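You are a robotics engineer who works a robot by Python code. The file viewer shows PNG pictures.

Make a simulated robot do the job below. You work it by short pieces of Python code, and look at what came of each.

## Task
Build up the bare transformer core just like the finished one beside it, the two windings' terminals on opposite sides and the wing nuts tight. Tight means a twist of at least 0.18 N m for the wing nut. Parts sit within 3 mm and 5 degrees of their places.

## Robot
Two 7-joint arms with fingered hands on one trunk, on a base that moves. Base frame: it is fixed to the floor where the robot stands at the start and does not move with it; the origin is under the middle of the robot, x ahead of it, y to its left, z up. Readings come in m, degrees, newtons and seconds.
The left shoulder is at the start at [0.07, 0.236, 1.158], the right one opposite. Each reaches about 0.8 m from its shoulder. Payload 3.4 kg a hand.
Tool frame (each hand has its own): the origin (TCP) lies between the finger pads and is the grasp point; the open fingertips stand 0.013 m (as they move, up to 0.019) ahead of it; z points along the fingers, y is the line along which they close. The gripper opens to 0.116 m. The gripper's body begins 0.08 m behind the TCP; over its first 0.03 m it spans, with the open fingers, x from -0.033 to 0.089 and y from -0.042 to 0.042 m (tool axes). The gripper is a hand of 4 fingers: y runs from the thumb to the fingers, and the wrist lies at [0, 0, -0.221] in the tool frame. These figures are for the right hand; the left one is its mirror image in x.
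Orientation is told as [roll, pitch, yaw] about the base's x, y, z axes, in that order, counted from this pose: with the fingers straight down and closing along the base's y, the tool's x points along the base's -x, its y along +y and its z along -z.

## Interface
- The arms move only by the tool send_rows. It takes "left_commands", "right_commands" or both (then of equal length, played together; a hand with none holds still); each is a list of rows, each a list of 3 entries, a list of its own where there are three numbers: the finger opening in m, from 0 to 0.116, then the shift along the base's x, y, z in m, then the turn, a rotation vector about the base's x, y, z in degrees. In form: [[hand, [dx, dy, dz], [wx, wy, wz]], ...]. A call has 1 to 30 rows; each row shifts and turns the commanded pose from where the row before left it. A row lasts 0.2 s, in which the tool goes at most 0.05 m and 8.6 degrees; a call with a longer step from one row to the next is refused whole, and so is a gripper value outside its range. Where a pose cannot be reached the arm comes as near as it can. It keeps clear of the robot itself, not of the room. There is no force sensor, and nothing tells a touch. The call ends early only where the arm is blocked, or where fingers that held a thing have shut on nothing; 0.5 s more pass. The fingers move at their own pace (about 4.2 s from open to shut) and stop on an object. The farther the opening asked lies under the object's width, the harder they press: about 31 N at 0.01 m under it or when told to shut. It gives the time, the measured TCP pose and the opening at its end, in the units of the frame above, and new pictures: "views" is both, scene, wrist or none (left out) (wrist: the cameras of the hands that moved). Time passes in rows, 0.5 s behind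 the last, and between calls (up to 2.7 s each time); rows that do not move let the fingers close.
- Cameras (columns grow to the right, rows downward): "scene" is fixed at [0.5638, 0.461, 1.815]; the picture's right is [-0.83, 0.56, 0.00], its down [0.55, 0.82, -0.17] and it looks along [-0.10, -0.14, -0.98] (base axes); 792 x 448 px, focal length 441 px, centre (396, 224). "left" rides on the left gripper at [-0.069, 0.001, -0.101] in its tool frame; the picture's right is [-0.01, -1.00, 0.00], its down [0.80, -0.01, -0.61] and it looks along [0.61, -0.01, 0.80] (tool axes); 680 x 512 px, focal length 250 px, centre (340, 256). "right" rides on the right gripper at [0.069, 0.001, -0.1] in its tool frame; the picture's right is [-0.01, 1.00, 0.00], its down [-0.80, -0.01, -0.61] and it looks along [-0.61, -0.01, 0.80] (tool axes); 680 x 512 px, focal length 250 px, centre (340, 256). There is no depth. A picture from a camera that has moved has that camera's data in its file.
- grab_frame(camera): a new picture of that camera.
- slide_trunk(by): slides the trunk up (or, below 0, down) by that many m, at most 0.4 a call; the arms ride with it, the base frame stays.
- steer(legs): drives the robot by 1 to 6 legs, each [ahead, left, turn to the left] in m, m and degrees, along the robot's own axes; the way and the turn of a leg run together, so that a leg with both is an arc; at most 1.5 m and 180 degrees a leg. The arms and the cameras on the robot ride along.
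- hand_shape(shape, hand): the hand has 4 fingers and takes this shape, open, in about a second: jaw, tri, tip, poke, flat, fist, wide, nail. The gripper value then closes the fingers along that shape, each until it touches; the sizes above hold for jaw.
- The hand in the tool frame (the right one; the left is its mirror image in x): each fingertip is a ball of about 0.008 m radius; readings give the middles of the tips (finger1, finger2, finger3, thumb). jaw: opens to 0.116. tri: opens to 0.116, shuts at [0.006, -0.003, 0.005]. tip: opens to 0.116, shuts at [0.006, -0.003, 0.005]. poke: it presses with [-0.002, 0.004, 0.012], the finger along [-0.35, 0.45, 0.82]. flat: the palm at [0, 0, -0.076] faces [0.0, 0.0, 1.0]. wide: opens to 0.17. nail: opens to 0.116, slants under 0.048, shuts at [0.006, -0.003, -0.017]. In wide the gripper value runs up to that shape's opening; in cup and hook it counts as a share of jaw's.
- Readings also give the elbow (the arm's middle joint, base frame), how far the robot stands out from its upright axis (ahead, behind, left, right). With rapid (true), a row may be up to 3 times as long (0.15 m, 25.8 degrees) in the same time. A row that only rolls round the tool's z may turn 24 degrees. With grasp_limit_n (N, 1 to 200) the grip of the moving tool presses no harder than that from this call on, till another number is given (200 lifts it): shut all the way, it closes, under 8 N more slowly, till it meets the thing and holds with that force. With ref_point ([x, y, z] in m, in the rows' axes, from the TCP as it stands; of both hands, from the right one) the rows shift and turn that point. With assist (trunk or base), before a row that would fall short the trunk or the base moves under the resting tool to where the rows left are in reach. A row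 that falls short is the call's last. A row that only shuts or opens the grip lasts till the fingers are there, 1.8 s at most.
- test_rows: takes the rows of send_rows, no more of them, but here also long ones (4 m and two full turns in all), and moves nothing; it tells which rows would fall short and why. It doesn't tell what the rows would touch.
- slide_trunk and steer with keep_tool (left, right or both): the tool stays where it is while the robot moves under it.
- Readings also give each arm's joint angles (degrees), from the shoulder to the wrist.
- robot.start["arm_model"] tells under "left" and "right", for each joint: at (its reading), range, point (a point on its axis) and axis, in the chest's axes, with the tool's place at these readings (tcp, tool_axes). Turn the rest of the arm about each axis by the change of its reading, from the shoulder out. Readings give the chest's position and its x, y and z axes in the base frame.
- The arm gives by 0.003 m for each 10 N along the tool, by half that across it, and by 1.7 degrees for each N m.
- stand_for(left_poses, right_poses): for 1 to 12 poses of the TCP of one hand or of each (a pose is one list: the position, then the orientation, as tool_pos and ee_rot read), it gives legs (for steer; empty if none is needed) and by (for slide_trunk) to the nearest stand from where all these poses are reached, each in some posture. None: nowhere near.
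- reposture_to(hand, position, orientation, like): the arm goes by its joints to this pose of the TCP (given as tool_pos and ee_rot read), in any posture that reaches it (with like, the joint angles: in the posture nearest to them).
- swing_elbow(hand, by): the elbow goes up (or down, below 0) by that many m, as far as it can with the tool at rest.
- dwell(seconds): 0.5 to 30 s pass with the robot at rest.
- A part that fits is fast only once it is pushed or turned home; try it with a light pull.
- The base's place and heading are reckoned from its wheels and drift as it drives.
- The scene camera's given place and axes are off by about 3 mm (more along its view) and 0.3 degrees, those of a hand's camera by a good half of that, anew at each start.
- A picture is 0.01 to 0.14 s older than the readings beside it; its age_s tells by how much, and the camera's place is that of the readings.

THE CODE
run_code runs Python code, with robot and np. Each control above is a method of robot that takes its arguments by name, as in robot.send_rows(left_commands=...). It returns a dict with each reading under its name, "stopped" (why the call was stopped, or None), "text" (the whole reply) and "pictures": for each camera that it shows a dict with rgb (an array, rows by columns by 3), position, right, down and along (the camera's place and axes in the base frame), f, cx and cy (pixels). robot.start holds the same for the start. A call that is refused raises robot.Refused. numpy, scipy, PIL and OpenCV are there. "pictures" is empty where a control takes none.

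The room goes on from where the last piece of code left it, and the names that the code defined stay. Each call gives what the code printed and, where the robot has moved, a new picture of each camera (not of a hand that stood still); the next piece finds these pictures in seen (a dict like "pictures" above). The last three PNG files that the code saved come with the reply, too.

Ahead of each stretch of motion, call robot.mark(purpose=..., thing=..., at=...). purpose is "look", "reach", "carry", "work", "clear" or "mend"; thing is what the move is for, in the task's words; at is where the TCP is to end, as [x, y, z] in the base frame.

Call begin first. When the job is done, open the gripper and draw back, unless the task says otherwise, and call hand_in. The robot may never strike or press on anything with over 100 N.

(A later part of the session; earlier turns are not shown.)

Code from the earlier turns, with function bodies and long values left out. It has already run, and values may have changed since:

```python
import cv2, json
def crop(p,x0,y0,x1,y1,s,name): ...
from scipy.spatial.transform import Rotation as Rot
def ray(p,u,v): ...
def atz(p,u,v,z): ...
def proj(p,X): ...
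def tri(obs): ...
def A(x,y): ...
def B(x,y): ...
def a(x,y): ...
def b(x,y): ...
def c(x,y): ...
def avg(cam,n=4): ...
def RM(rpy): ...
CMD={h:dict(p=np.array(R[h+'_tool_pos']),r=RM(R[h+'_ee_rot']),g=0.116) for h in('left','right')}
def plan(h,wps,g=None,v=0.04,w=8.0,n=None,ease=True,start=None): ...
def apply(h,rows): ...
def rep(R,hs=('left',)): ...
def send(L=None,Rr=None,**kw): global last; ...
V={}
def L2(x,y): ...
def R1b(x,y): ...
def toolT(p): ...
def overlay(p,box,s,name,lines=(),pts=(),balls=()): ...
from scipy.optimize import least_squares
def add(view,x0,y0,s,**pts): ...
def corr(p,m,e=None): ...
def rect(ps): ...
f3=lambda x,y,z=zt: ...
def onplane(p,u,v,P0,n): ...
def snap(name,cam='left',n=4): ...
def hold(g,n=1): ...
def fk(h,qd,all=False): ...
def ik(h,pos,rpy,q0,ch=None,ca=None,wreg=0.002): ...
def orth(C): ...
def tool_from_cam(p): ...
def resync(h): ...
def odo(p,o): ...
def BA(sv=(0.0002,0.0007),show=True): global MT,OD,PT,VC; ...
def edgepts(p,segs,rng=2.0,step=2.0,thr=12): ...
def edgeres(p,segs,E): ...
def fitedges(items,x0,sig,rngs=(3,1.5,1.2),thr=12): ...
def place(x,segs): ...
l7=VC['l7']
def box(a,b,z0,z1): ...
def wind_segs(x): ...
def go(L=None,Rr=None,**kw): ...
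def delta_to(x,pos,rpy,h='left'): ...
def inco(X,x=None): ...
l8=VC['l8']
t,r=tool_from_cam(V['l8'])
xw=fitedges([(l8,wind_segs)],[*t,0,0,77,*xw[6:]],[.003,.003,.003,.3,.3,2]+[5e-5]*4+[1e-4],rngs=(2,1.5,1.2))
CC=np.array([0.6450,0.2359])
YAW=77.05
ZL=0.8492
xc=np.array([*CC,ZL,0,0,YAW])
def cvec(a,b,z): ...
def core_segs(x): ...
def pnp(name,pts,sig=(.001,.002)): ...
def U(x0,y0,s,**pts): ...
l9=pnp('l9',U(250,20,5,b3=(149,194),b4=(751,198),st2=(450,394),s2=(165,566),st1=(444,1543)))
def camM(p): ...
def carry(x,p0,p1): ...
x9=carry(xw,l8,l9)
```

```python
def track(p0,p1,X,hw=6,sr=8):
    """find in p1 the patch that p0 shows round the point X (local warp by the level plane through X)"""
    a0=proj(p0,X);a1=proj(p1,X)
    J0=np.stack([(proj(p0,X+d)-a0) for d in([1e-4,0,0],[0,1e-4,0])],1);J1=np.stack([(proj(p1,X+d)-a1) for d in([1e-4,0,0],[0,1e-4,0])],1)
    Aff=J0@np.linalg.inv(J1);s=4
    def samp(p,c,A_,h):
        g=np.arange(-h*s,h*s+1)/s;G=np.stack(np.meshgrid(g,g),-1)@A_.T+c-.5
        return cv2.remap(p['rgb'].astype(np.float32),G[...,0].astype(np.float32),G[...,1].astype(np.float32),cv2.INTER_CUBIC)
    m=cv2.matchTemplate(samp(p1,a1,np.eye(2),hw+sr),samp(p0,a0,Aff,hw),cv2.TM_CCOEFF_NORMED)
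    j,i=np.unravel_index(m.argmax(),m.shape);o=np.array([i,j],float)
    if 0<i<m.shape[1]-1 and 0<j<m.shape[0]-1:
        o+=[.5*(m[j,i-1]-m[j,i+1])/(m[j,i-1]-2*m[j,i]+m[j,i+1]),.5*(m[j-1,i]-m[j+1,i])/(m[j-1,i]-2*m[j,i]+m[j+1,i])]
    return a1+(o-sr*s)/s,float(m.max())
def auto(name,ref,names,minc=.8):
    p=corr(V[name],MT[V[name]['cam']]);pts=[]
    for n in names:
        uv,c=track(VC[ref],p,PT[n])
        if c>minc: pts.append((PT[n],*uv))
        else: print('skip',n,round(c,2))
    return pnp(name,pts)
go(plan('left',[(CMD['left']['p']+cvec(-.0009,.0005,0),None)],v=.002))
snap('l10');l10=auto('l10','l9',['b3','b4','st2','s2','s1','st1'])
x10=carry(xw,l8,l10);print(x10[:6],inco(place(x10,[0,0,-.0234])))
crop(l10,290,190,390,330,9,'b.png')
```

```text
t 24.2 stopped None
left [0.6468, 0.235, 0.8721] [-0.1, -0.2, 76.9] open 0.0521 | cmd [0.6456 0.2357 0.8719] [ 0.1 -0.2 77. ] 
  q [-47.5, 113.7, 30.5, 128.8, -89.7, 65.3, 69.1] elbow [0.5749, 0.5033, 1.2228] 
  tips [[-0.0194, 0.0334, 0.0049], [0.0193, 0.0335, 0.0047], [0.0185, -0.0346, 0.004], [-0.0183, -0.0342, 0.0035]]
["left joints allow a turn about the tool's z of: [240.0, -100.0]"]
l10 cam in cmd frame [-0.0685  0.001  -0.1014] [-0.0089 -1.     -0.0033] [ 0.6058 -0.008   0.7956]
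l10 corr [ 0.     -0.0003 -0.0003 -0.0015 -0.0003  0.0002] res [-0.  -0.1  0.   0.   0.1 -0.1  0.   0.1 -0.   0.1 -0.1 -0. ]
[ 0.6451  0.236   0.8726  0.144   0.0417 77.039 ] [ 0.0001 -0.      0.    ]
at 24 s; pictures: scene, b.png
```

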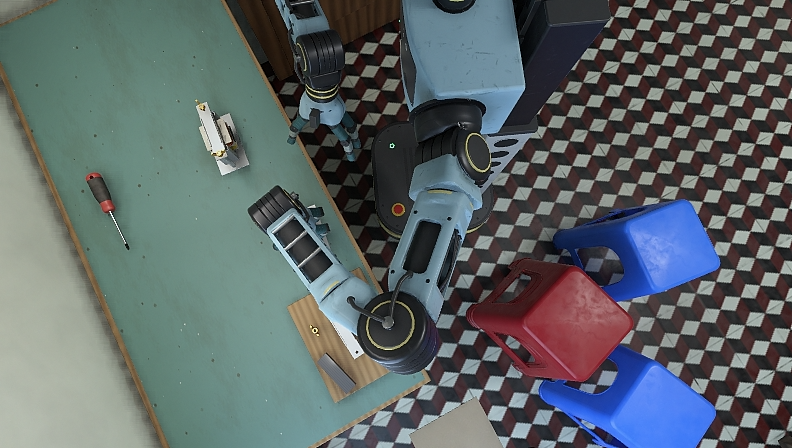

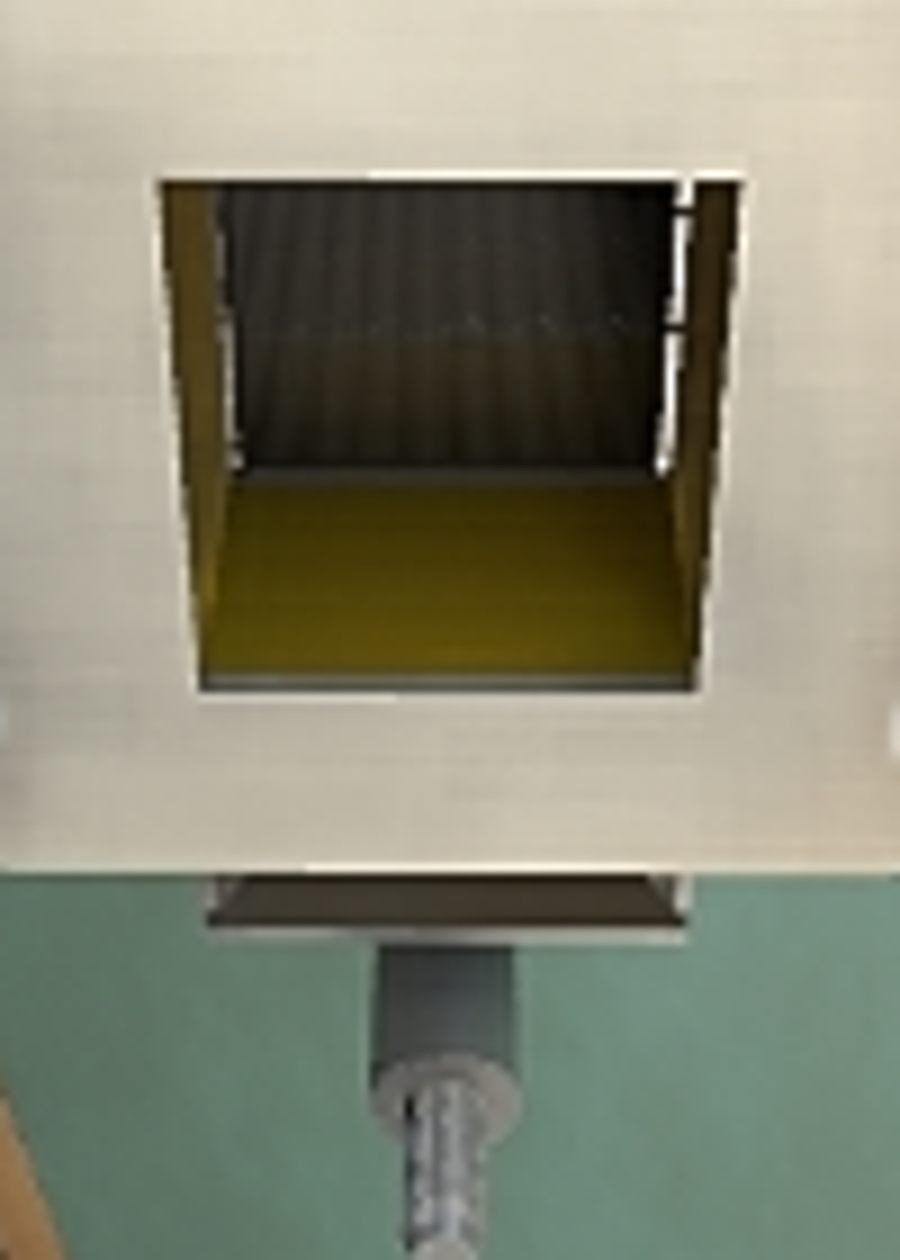

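```python
go(plan('left',[(CMD['left']['p']+cvec(0,0,-.006),None)],v=.002))
snap('l11');l11=auto('l11','l9',['b3','b4','st2','s2','s1','st1'])
x11=carry(xw,l8,l11);print(x11[:6],inco(place(x11,[0,0,-.0234])))
crop(l11,260,140,420,340,6,'b.png')
```

```text
t 25.4 stopped None
left [0.6452, 0.236, 0.8678] [0.0, -0.2, 76.9] open 0.0521 | cmd [0.6456 0.2357 0.8659] [ 0.1 -0.2 77. ] 
  q [-48.4, 114.1, 30.3, 128.6, -90.2, 64.4, 69.3] elbow [0.579, 0.5017, 1.2204] 
  tips [[-0.0194, 0.0334, 0.0049], [0.0193, 0.0335, 0.0047], [0.0185, -0.0346, 0.004], [-0.0183, -0.0342, 0.0035]]
["left joints allow a turn about the tool's z of: [240.0, -100.0]"]
l11 cam in cmd frame [-0.0683 -0.0003 -0.102 ] [-0.0075 -0.9999 -0.0033] [ 0.6067 -0.0072  0.7948]
l11 corr [-0.0012  0.0005 -0.0011 -0.0007 -0.0003 -0.0004] res [ 0.1 -0.1 -0.  -0.1 -0.  -0.  -0.   0.2 -0.   0.1 -0.1  0.1]
[ 0.645   0.2357  0.8684  0.1647  0.0698 76.991 ] [-0.0002  0.0001 -0.0042]
at 25 s; pictures: scene, left, b.png
```

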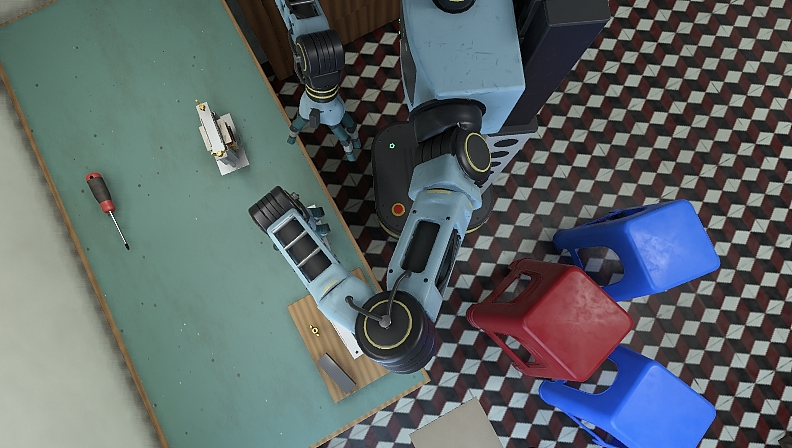

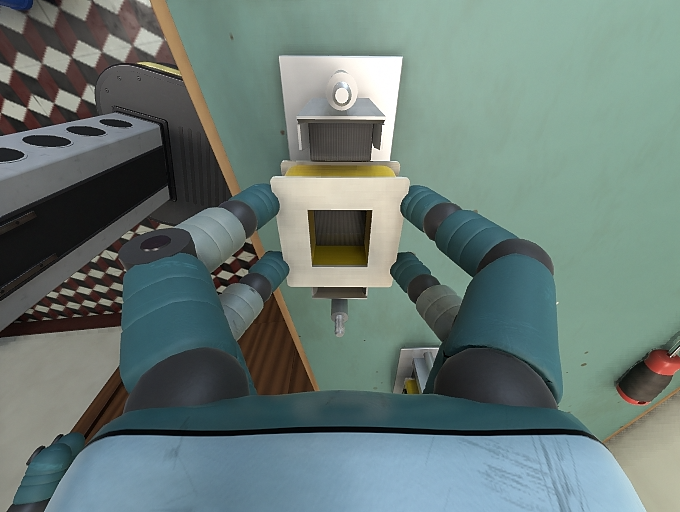

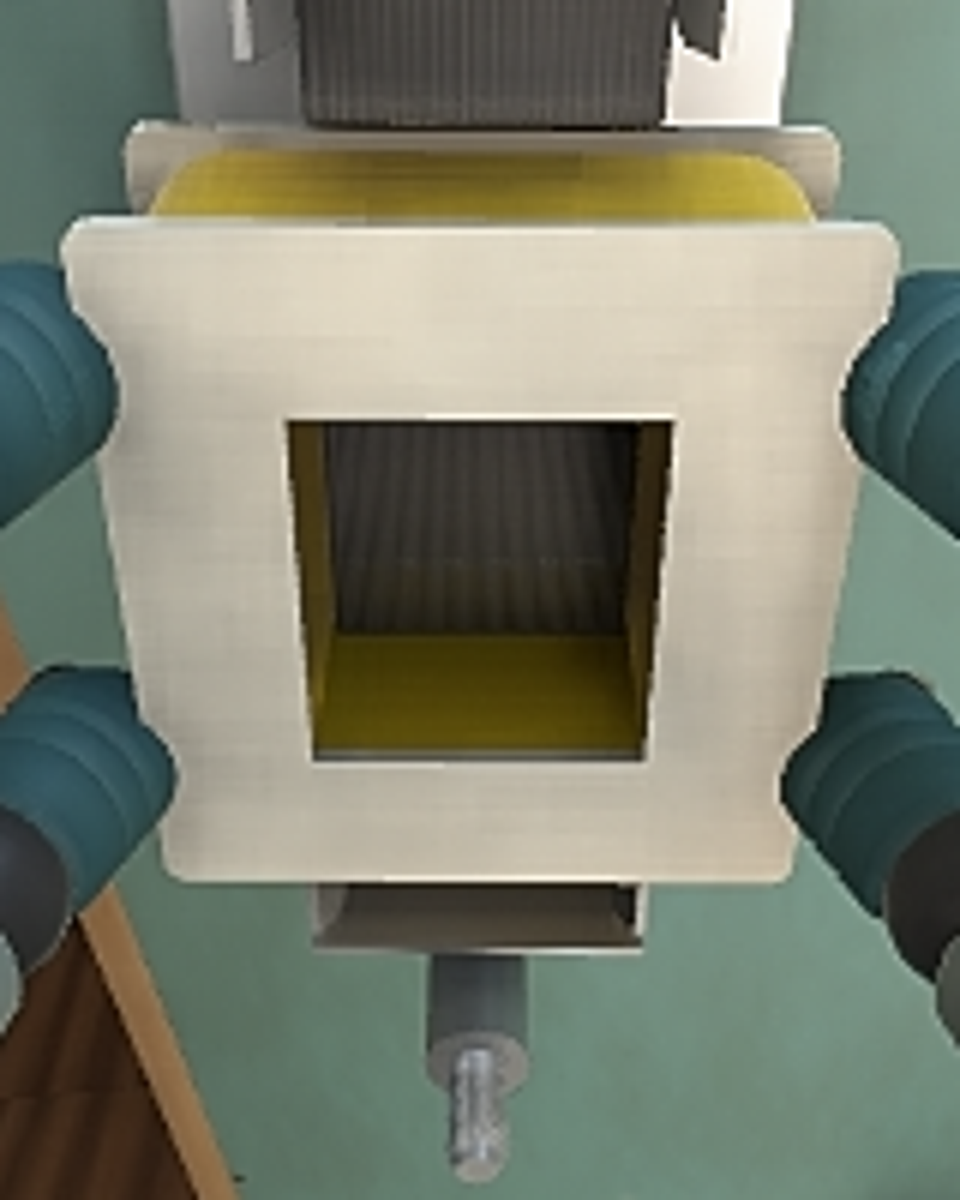

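```python
go(plan('left',[(CMD['left']['p']+cvec(0,0,-.012),None)],v=.004))
snap('l12');l12=auto('l12','l9',['b3','b4','st2','s2','s1','st1'])
x12=carry(xw,l8,l12);d=inco(place(x12,[0,0,-.0234]));print(x12[:6],d)
if d[2]<-.014:
    go(plan('left',[(CMD['left']['p']+cvec(0,0,-.048-d[2]-.001),None)],v=.005))
    snap('l13');l13=auto('l13','l12',['b3','b4','st2','s2','s1','st1'])
    x13=carry(xw,l8,l13);print(x13[:6],inco(place(x13,[0,0,-.0234])))
r6=snap('r6','right');crop(r6,280,185,420,345,7,'b.png')
```

```text
t 26.8 stopped None
left [0.6449, 0.2347, 0.8543] [-0.1, -0.2, 76.9] open 0.0521 | cmd [0.6456 0.2357 0.8539] [ 0.1 -0.2 77. ] 
  q [-50.3, 115.0, 29.6, 128.1, -91.9, 62.2, 70.1] elbow [0.5827, 0.4976, 1.2237] 
  tips [[-0.0194, 0.0334, 0.0049], [0.0193, 0.0335, 0.0047], [0.0185, -0.0346, 0.004], [-0.0183, -0.0342, 0.0035]]
["left joints allow a turn about the tool's z of: [240.0, -100.0]"]
l12 cam in cmd frame [-0.0684 -0.0001 -0.1006] [-0.0074 -0.9999 -0.0032] [ 0.6063 -0.007   0.7952]
l12 corr [-0.0016  0.0001 -0.0013 -0.0003  0.0001  0.0001] res [ 0.1 -0.1  0.   0.  -0.1 -0.   0.2  0.2 -0.1  0.  -0.   0. ]
[ 0.6446  0.2364  0.8548  0.1336  0.0125 76.9755] [ 0.0004  0.0006 -0.0178]
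t 28.8 stopped None
left [0.6453, 0.2351, 0.8254] [0.1, -0.1, 76.9] open 0.0521 | cmd [0.6456 0.2357 0.8227] [ 0.1 -0.2 77. ] 
  q [-52.8, 121.4, 24.8, 125.6, -92.9, 53.6, 72.1] elbow [0.5954, 0.4776, 1.228] 
  tips [[-0.0194, 0.0334, 0.0049], [0.0193, 0.0335, 0.0047], [0.0185, -0.0346, 0.004], [-0.0183, -0.0342, 0.0035]]
["left joints allow a turn about the tool's z of: [240.0, -100.0]"]
l13 cam in cmd frame [-0.0677 -0.0012 -0.103 ] [-0.0067 -1.     -0.0012] [ 0.6068 -0.0049  0.7948]
skip st2 0.77
skip st1 0.2
l13 corr [-0.0022 -0.0001 -0.0002  0.0003 -0.0001 -0.0016] res [-0.2  0.1  0.  -0.1  0.1 -0.2 -0.   0.1]
[ 0.6445  0.2352  0.825   0.3186  0.0134 77.0074] [-0.0008  0.0005 -0.0476]
r6 cam in cmd frame [ 0.0696  0.0006 -0.1006] [-0.0095  0.9999 -0.0005] [-0.6081 -0.0054  0.7938]
at 29 s; pictures: scene, left, b.png
```

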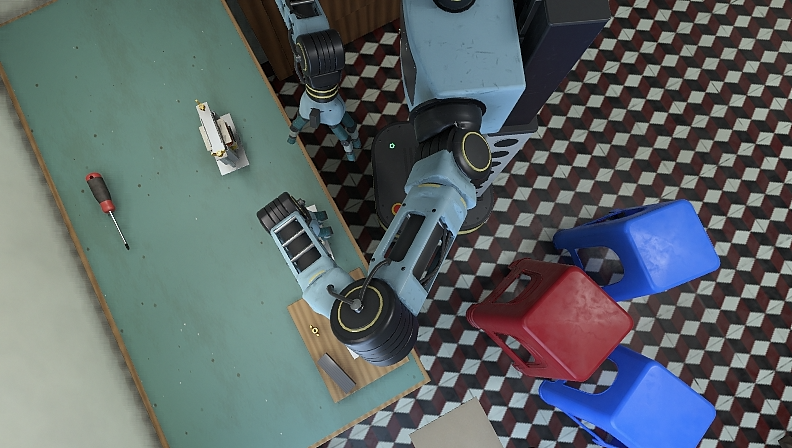

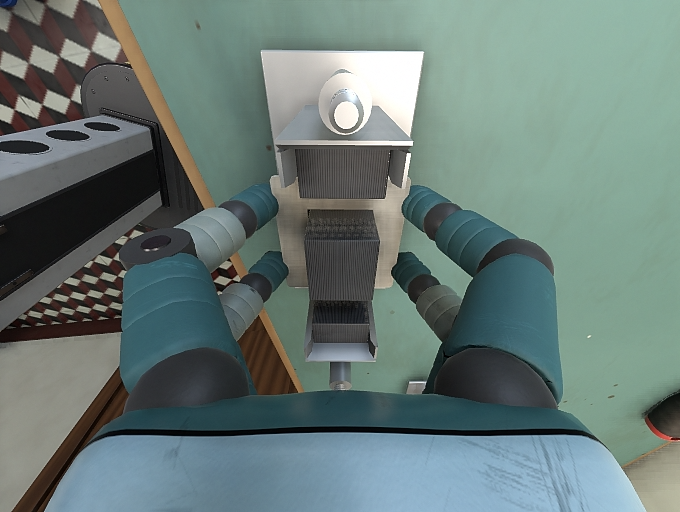

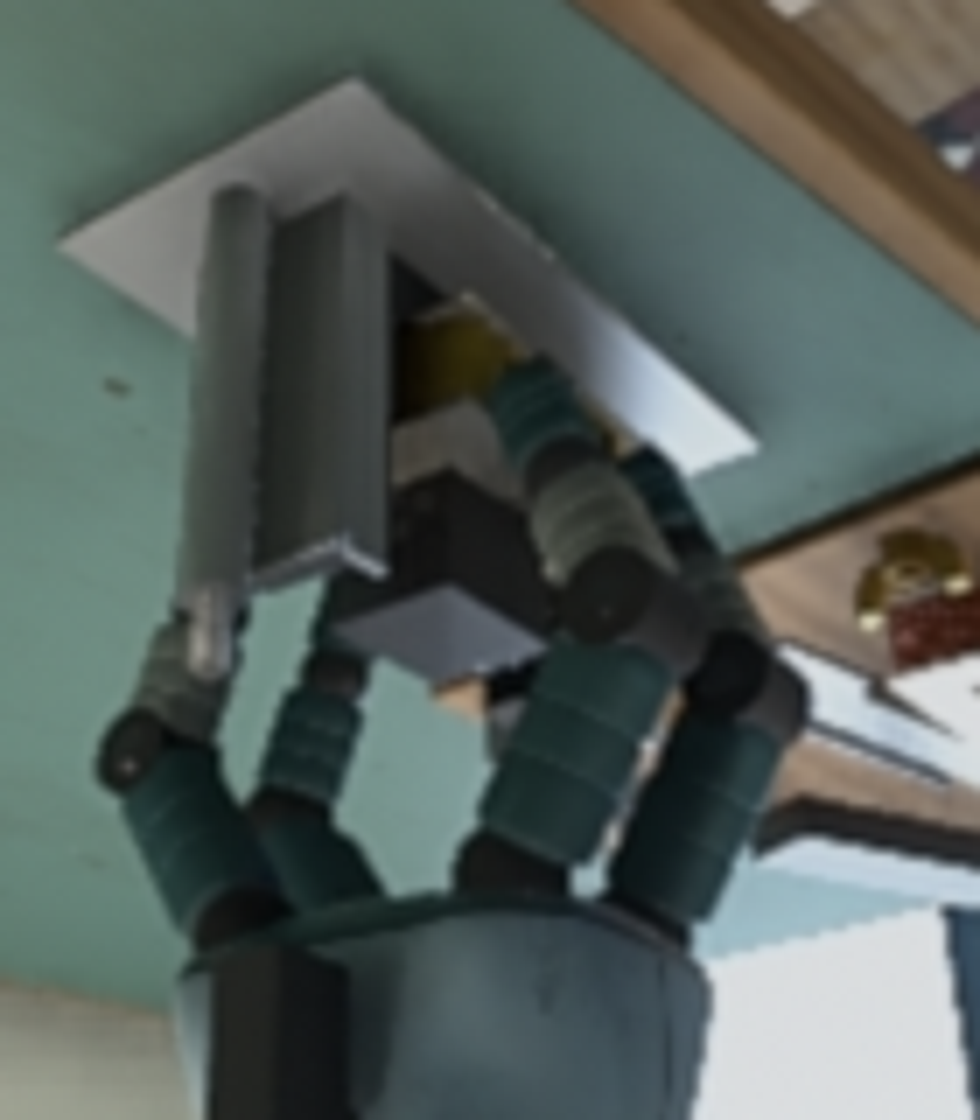

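```python
RC=np.mean([PT['rh%d'%i] for i in(1,2,3,4)],0);print(RC)
robot.mark(purpose='clear',thing='yellow winding',at=[CC[0],CC[1],0.90])
p0=CMD['left']['p'].copy()
rows=hold(0.067,1)+plan('left',[(p0+cvec(0,0,.04),None),(p0+cvec(.02,0,.075),None)],g=0.067,v=.02)
go(rows)
robot.mark(purpose='reach',thing='copper winding',at=[RC[0],RC[1],0.812])
go(plan('left',[([RC[0]+.008,RC[1]-.07,.90],[0,0,78]),([RC[0],RC[1]-.01,.87],[0,0,78.6]),([RC[0]+.0003,RC[1],.838],[0,0,78.6])],v=[.035,.03,.015]))
l14=snap('l14');crop(l14,200,120,480,400,4,'a.png')
```

```text
[0.63   0.4233 0.8121]
t 31.5 stopped None
left [0.6514, 0.2543, 0.8981] [-0.1, -0.1, 76.9] open 0.0668 | cmd [0.65   0.2552 0.8977] [ 0.1 -0.2 77. ] 
  q [-33.6, 110.4, 21.0, 130.2, -86.1, 68.4, 64.1] elbow [0.5582, 0.5199, 1.2309] 
  tips [[-0.0182, 0.0427, 0.0052], [0.0191, 0.0417, 0.0042], [0.0185, -0.0419, 0.0052], [-0.0188, -0.0416, 0.004]]
["left joints allow a turn about the tool's z of: [230.0, -110.0]"]
t 33.8 stopped None
left [0.6297, 0.4235, 0.8375] [-0.1, -0.2, 78.4] open 0.0668 | cmd [0.6303 0.4233 0.838 ] [ 0.   0.  78.6] 
  q [-48.6, 48.4, 43.5, 131.2, -118.3, 97.8, 25.1] elbow [0.3689, 0.5817, 1.0359] 
  tips [[-0.0182, 0.0427, 0.0052], [0.0191, 0.0417, 0.0042], [0.0185, -0.0419, 0.0052], [-0.0188, -0.0416, 0.004]]
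["left joints allow a turn about the tool's z of: [200.0, -160.0]"]
l14 cam in cmd frame [-0.0679 -0.0006 -0.099 ] [-0.0055 -0.9999 -0.0018] [ 0.6056 -0.0048  0.7957]
at 34 s; pictures: scene, left, a.png
```

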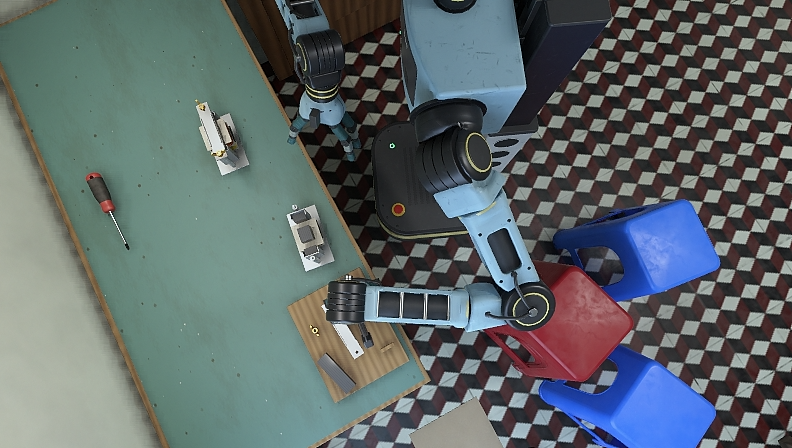

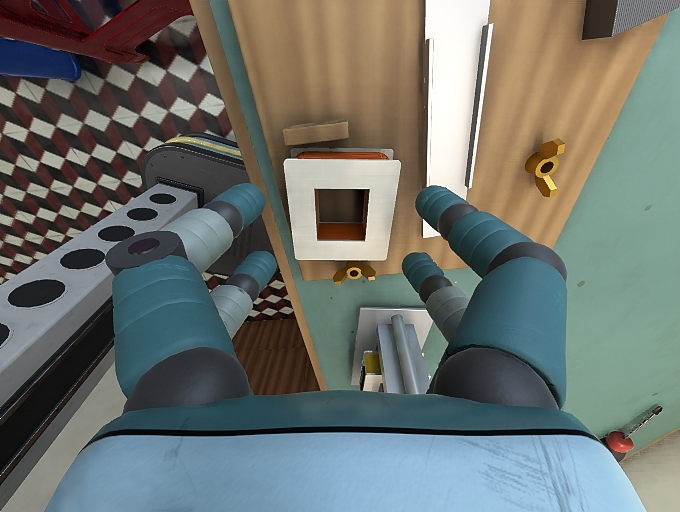

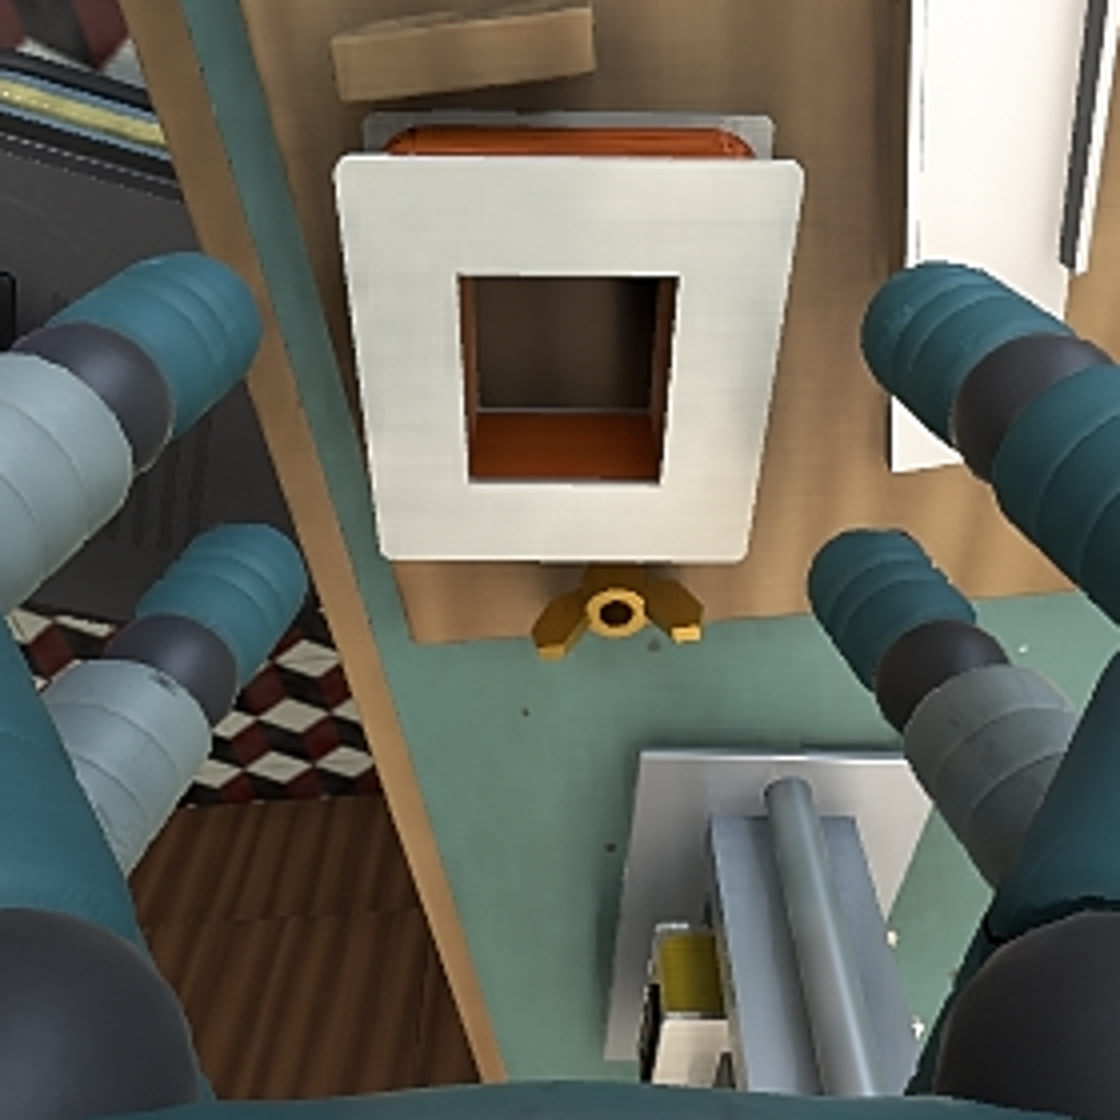

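```python
add('l14',200,120,4,n1=(615,612),s1=(526,712),s2=(610,847),s3=(654,645),sw=(1023,648),b3=(638,755),rh1=(468,483),rh2=(457,274),rh3=(680,276),rh4=(661,483))
xr=fitedges([(l14,wind_segs)],[*RC,0,0,78.6,*xw[6:]],[.003,.003,.003,.2,.2,2]+[5e-5]*4+[5e-4],rngs=(4,2,1.5,1.2));print(xr)
t,r=tool_from_cam(V['l14']);print(t,xr[:3]-t)
d=xr[:3]-t+[.0004,0,-.0004]
assert np.abs(d[:2]).max()<.003 and abs(d[2]+.025)<.003
go(plan('left',[(CMD['left']['p']+d,[0,0,78.8])],v=.008)+hold(.04,2),grasp_limit_n=15)
l15=snap('l15');crop(l15,200,130,480,340,5,'a.png')
```

```text
n [244] rms [0.2]
[ 0.6318  0.4223  0.8118  0.0063  0.0353 78.4368  0.0163  0.0144  0.0308
  0.0289  0.0229]
[0.6314 0.4225 0.8362] [ 0.0004 -0.0002 -0.0243]
t 36.1 stopped None
left [0.63, 0.4225, 0.8126] [0.1, -0.2, 79.0] open 0.0524 | cmd [0.6311 0.423  0.8133] [ 0.   0.  78.8] 
  q [-48.5, 48.4, 39.2, 128.8, -120.9, 93.9, 25.1] elbow [0.3713, 0.5813, 1.0283] 
  tips [[-0.0192, 0.0354, 0.0037], [0.0191, 0.0351, 0.0036], [0.019, -0.0327, 0.004], [-0.0193, -0.0338, 0.004]]
["left joints allow a turn about the tool's z of: [200.0, -160.0]"]
l15 cam in cmd frame [-0.0691 -0.001  -0.1003] [-0.0107 -0.9999  0.0022] [ 0.6054 -0.0048  0.796 ]
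at 36 s; pictures: scene, left, a.png
```

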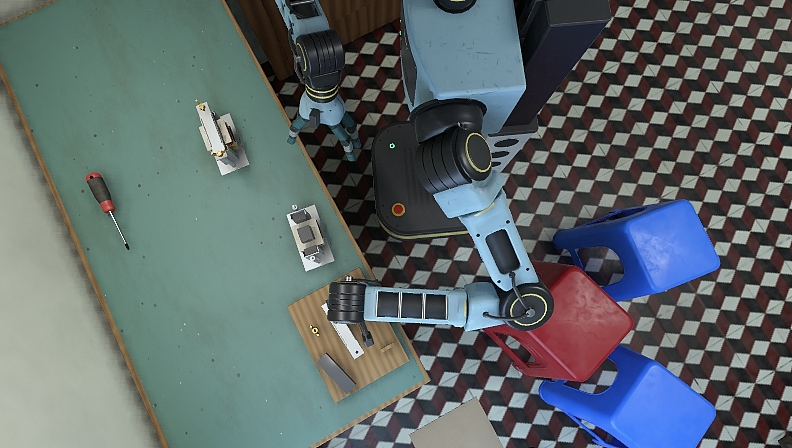

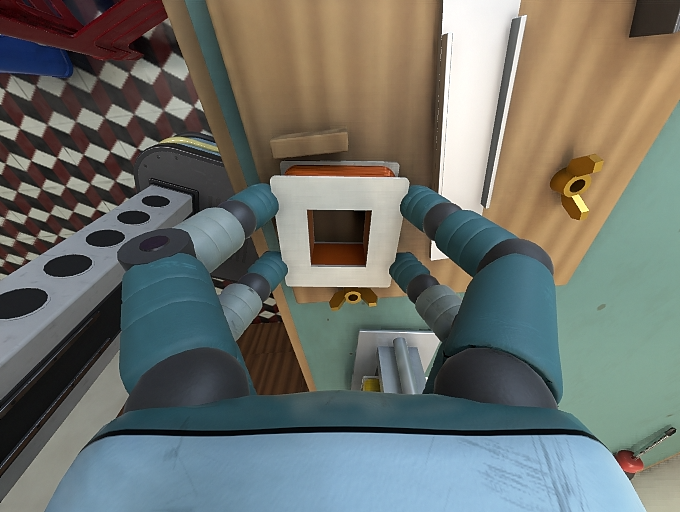

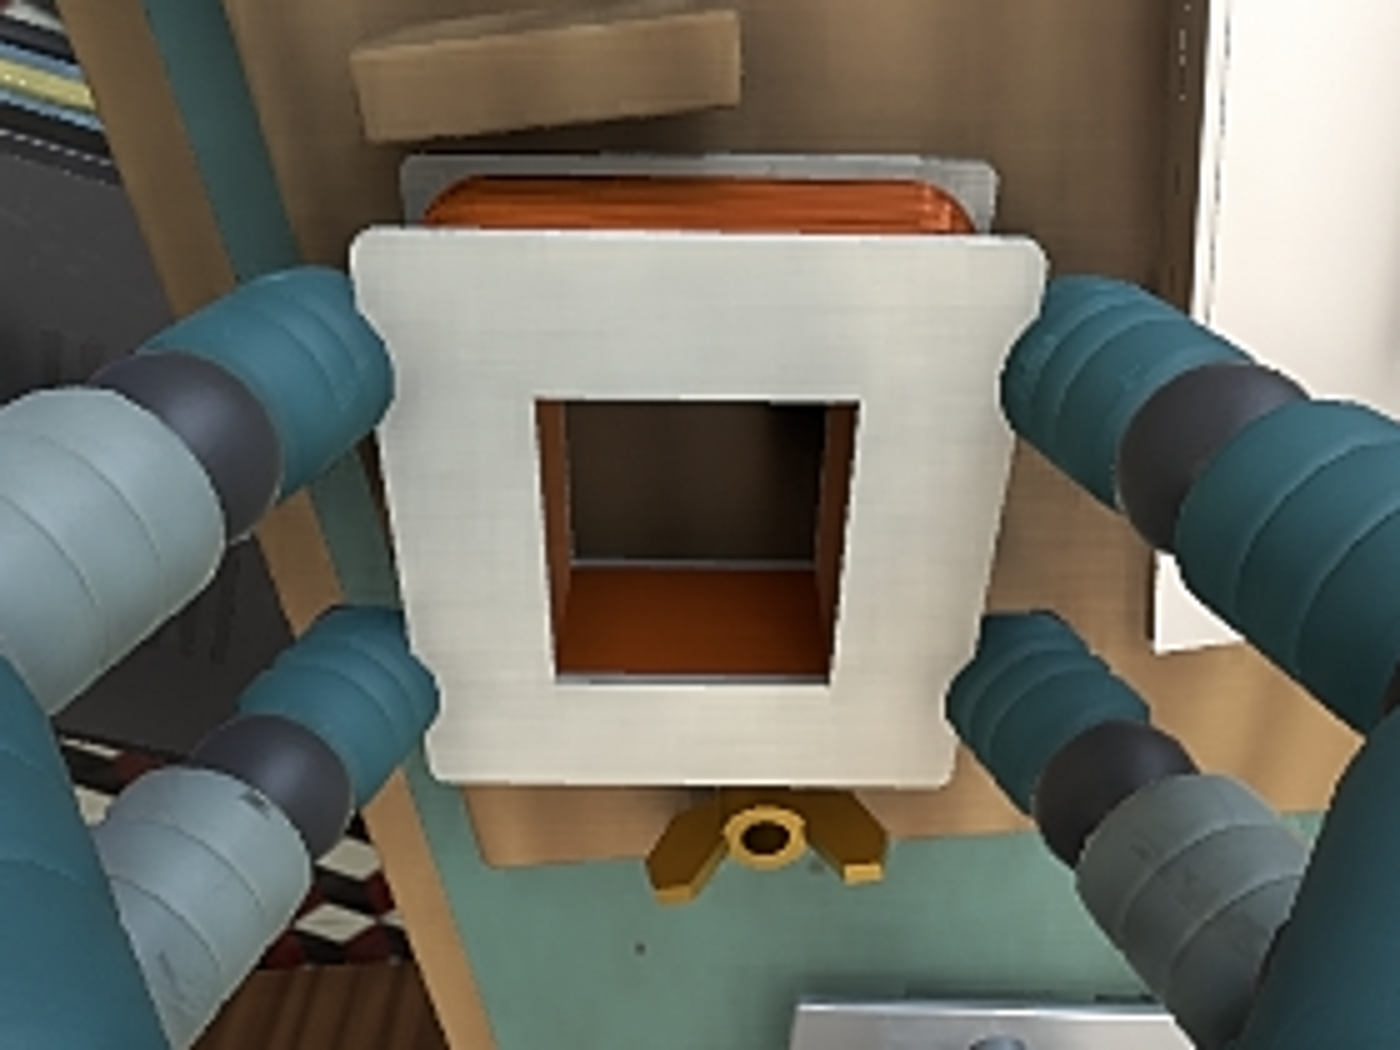

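```python
t,r=tool_from_cam(V['l15'])
xr=fitedges([(l15,wind_segs)],carry(xw,l8,l15),[.003,.003,.003,.5,.5,2]+[5e-5]*4+[1e-4],rngs=(3,1.5,1.2));print(xr)
xin=carry(xr,l15,l10);print('would sit at',xin[:6])
D=RM([0,0,YAW])*RM(xin[3:6]).inv();pe=np.array([*CC,ZL+.0234])+D.apply(V['l10']['cmd'][0]-xin[:3]);re=D*V['l10']['cmd'][1];print(pe,re.as_euler('xyz',degrees=True))
robot.mark(purpose='carry',thing='copper winding',at=[CC[0],CC[1],0.848])
p0=CMD['left']['p'].copy()
rows=plan('left',[(p0+[0,0,.04],None),([.637,.38,.905],None),([.646,.32,.922],re),(pe+cvec(.012,0,.044),re),(pe+[0,0,.02],re),(pe+[0,0,.003],re)],v=[.015,.03,.03,.025,.015,.006])
go(rows)
snap('l16');l16=auto('l16','l9',['b3','b4','st2','s2','s1','st1'])
xr=fitedges([(l16,wind_segs)],carry(xr,l15,l16),[.003,.003,.003,.5,.5,2]+[5e-5]*4+[1e-4],rngs=(2,1.2));print(xr[:6],inco(place(xr,[0,0,-.0234])))
crop(l16,290,190,390,330,9,'b.png')
```

```text
n [273] rms [0.19]
[ 0.6318  0.4234  0.8127  0.3406  0.1267 78.9715  0.0164  0.0144  0.0308
  0.0289  0.0234]
would sit at [ 0.6447  0.236   0.8725  0.126   0.063  77.0493]
[0.6459 0.2356 0.872 ] [-0.0339 -0.2393 77.009 ]
t 39.7 stopped None
left [0.6458, 0.2362, 0.876] [-0.2, -0.1, 76.8] open 0.0524 | cmd [0.6459 0.2356 0.875 ] [-0.  -0.2 77. ] 
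  q [-47.0, 113.2, 30.6, 129.1, -89.6, 65.7, 68.8] elbow [0.5759, 0.5043, 1.2215] 
  tips [[-0.0192, 0.0354, 0.0037], [0.0191, 0.0351, 0.0036], [0.019, -0.0327, 0.004], [-0.0193, -0.0338, 0.004]]
["left joints allow a turn about the tool's z of: [240.0, -100.0]"]
l16 cam in cmd frame [-0.0686 -0.0011 -0.1007] [-0.0062 -1.     -0.0029] [ 0.6091 -0.0061  0.7932]
l16 corr [-0.0017  0.0003 -0.0013 -0.     -0.0002  0.0003] res [ 0.1  0.  -0.  -0.1 -0.1 -0.   0.1  0.   0.  -0.  -0.1  0.1]
 n [272] rms [0.33]
[ 0.6451  0.2359  0.8762 -0.5285  0.0863 77.1222] [-0.0001 -0.0004  0.0036]
at 40 s; pictures: scene, left, b.png
```

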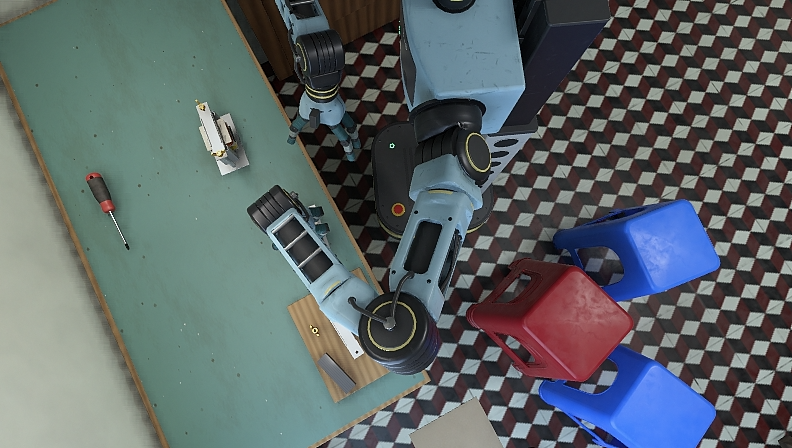

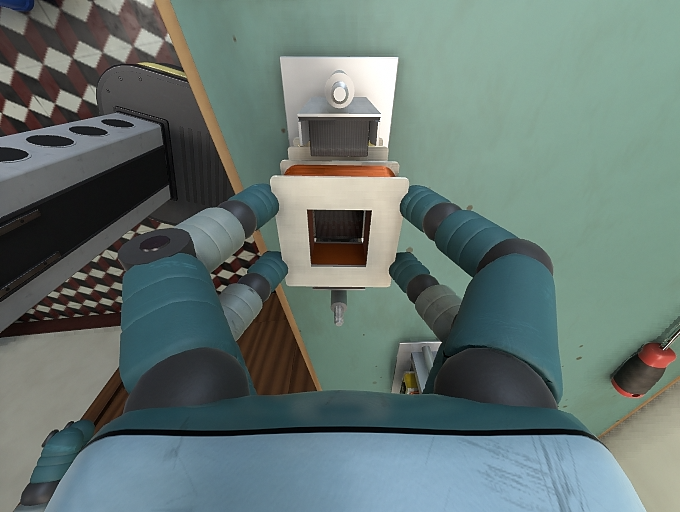

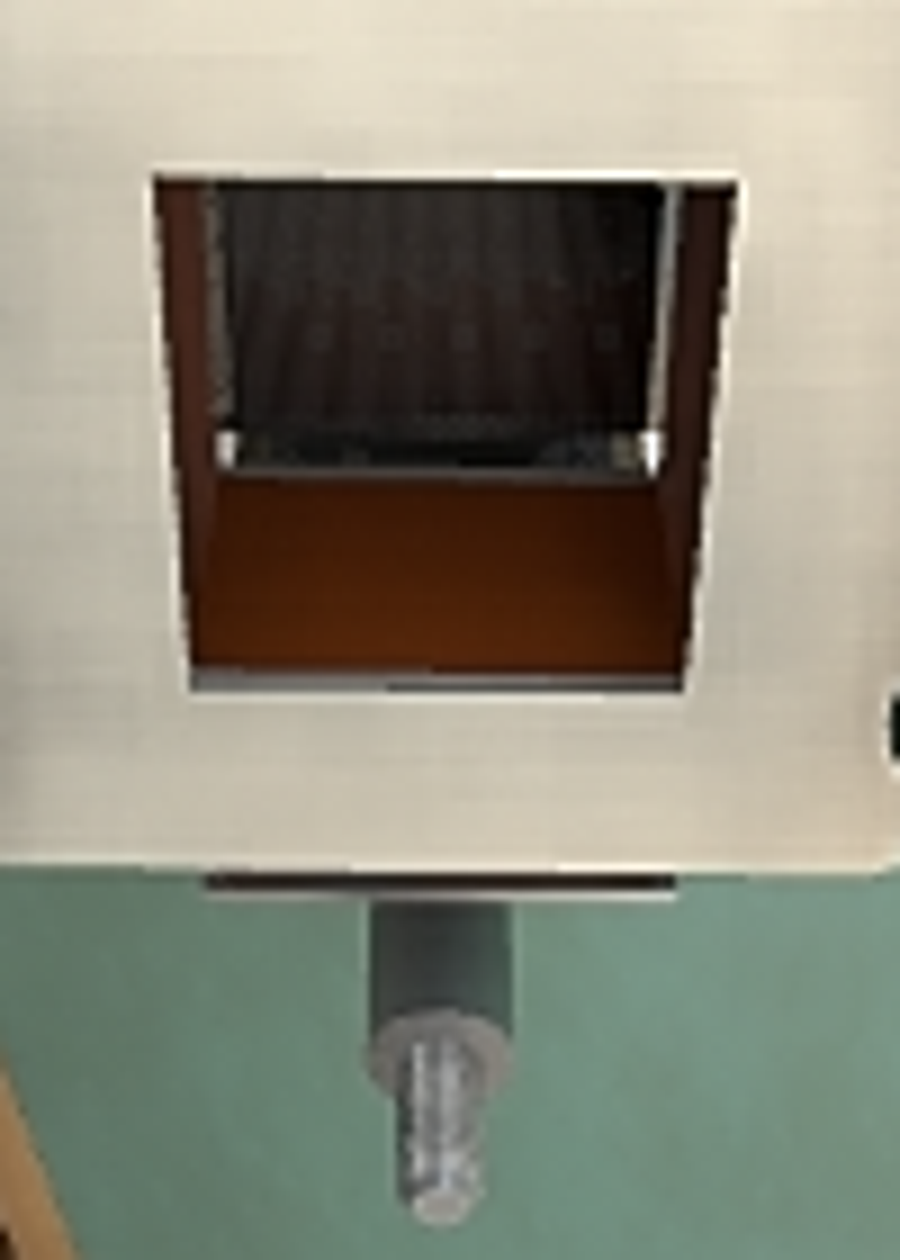

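```python
go(plan('left',[(CMD['left']['p']+cvec(0,.0001,-.009),None)],v=.002))
snap('l17');l17=auto('l17','l9',['b3','b4','st2','s2','s1','st1'])
x17=fitedges([(l17,lambda x:wind_segs(x)[:7])],carry(xr,l16,l17),[.003,.003,.003,.5,.5,2]+[5e-5]*4+[1e-4],rngs=(3,1.2));d=inco(place(x17,[0,0,-.0234]));print(x17[:6],d)
if d[2]<-.003:
    go(plan('left',[(CMD['left']['p']+cvec(0,0,-.0245-d[2]-.0005),None)],v=.005))
    snap('l18');l18=auto('l18','l12',['b3','b4','st2','s2','s1','st1'])
    x18=fitedges([(l18,lambda x:wind_segs(x)[:7])],carry(x17,l17,l18),[.003,.003,.003,.5,.5,2]+[5e-5]*4+[1e-4],rngs=(3,1.2));print(x18[:6],inco(place(x18,[0,0,-.0234])))
r7=snap('r7','right');crop(r7,280,185,420,345,7,'b.png')
```

```text
t 41.3 stopped None
left [0.6469, 0.2357, 0.8668] [-0.2, -0.1, 76.8] open 0.0524 | cmd [0.6458 0.2356 0.866 ] [-0.  -0.2 77. ] 
  q [-48.5, 114.1, 30.2, 128.5, -90.6, 64.1, 69.2] elbow [0.5788, 0.5002, 1.2252] 
  tips [[-0.0192, 0.0354, 0.0037], [0.0191, 0.0351, 0.0036], [0.019, -0.0327, 0.004], [-0.0193, -0.0338, 0.004]]
["left joints allow a turn about the tool's z of: [240.0, -100.0]"]
l17 cam in cmd frame [-0.0696 -0.0005 -0.1009] [-0.0051 -0.9999 -0.0034] [ 0.6089 -0.0058  0.7933]
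l17 corr [-0.0007  0.0007 -0.0002 -0.001   0.0002 -0.0011] res [-0.1  0.   0.  -0.2  0.1 -0.   0.1  0.2 -0.   0.1 -0.1 -0. ]
 n [178] rms [0.17]
[ 0.6455  0.2358  0.8669 -0.0935  0.0502 76.6182] [ 0.     -0.0005 -0.0057]
t 42.6 stopped None
left [0.6459, 0.2351, 0.8503] [-0.2, 0.0, 76.8] open 0.0524 | cmd [0.6458 0.2356 0.8467] [-0.  -0.2 77. ] 
  q [-51.4, 115.6, 29.4, 127.5, -92.5, 61.0, 70.2] elbow [0.5831, 0.4954, 1.2211] 
  tips [[-0.0192, 0.0354, 0.0037], [0.0191, 0.0351, 0.0036], [0.019, -0.0327, 0.004], [-0.0193, -0.0338, 0.004]]
["left joints allow a turn about the tool's z of: [240.0, -100.0]"]
l18 cam in cmd frame [-0.0699 -0.0011 -0.1033] [-0.0051 -1.0001 -0.0022] [ 0.6091 -0.0049  0.7931]
l18 corr [-0.0015  0.0007  0.0002 -0.0014  0.0007 -0.0002] res [-0.   0.1  0.  -0.1 -0.  -0.   0.   0.   0.   0.  -0.1  0. ]
 n [178] rms [0.15]
[ 0.6452  0.236   0.8498  0.1422  0.0762 76.6471] [ 0.0001 -0.0002 -0.0228]
r7 cam in cmd frame [ 0.0692  0.0007 -0.1007] [-0.0094  1.     -0.0004] [-0.608  -0.0055  0.794 ]
at 43 s; pictures: scene, left, b.png
```

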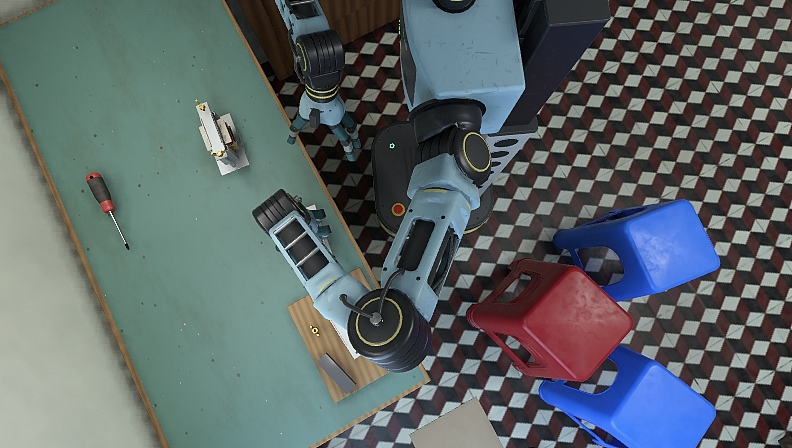

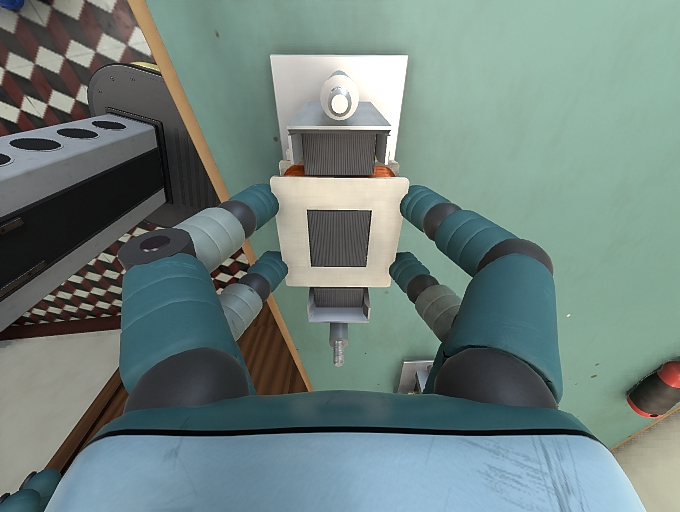

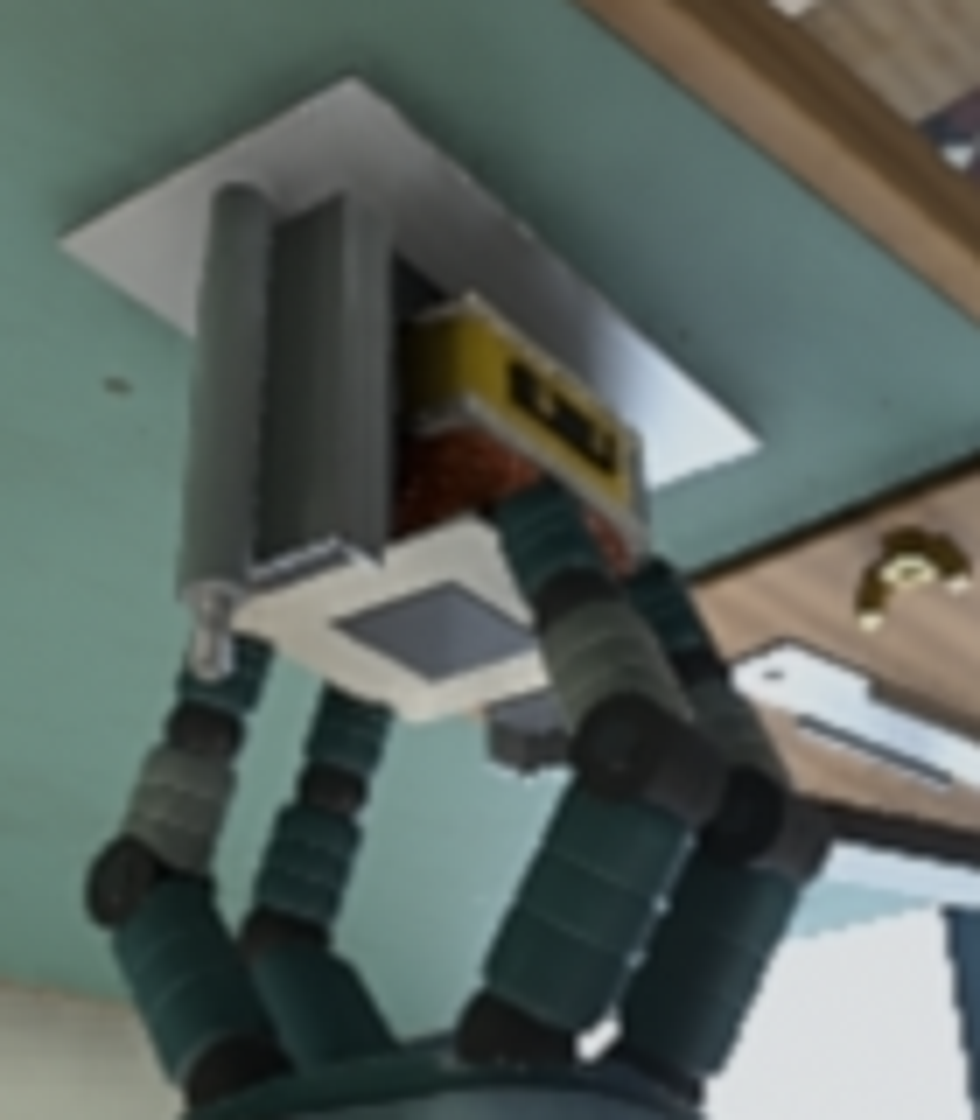

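```python
overlay(l18,(265,150,415,330),7,'a.png',lines=place(xc,box(.016,.014,0,0)))
r7c=dict(VC['r4']);r7c['rgb']=r7['rgb']
overlay(r7c,(325,215,385,290),16,'b.png',lines=[place(xc,[(-.031,.029,z),(.031,.029,z)]) for z in(-.048,-.0246,-.0012)])
crop(l18,265,150,415,330,7,'c.png')
# the model's windings
def fitmodel():
    p=VC['r1'];f=lambda x,y,z:atz(p,60+x/7,120+y/7,z)
    return f(386,104,.7853),f(1096,169,.7853),f(1157,490,.7853)
m1,m2,m3=fitmodel();MCEN=(m1+m3)/2;MY=np.degrees(np.arctan2(*(m2-m1)[[1,0]]));print(MCEN,MY,np.linalg.norm(m2-m1),np.linalg.norm(m3-m2))
xm=np.array([MCEN[0],MCEN[1],ZL,0,0,MY]);nb=RM([0,0,MY]).apply([0,1,0])
def mod(x,y,b): return inco(onplane(VC['r2'],x/6,70+y/6,xm[:3]+nb*b,nb),xm)
for n,a_ in dict(plate=(880,553,.0355),ybot=(250,345,.029),mid=(200,485,.029),rtop=(150,655,.029),guide=(330,838,.017),clb=(590,1003,.0125),clt=(582,1020,.0125),lip=(205,948,.014),lipb=(240,905,.014)).items(): print(n,mod(*a_))
```

```text
[ 0.6961 -0.0737  0.7853] 79.8295294161209 0.1437270130276841 0.07116748781127742
plate [ 0.0713  0.0355 -0.0644]
ybot [ 0.0057  0.029  -0.0486]
mid [ 0.0111  0.029  -0.0253]
rtop [ 0.0178  0.029  -0.    ]
guide [0.0383 0.017  0.0086]
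clb [0.0691 0.0125 0.0167]
clt [0.0693 0.0125 0.0196]
lip [0.035  0.014  0.0272]
lipb [0.0351 0.014  0.0203]
at 43 s; pictures: a.png, b.png, c.png
```

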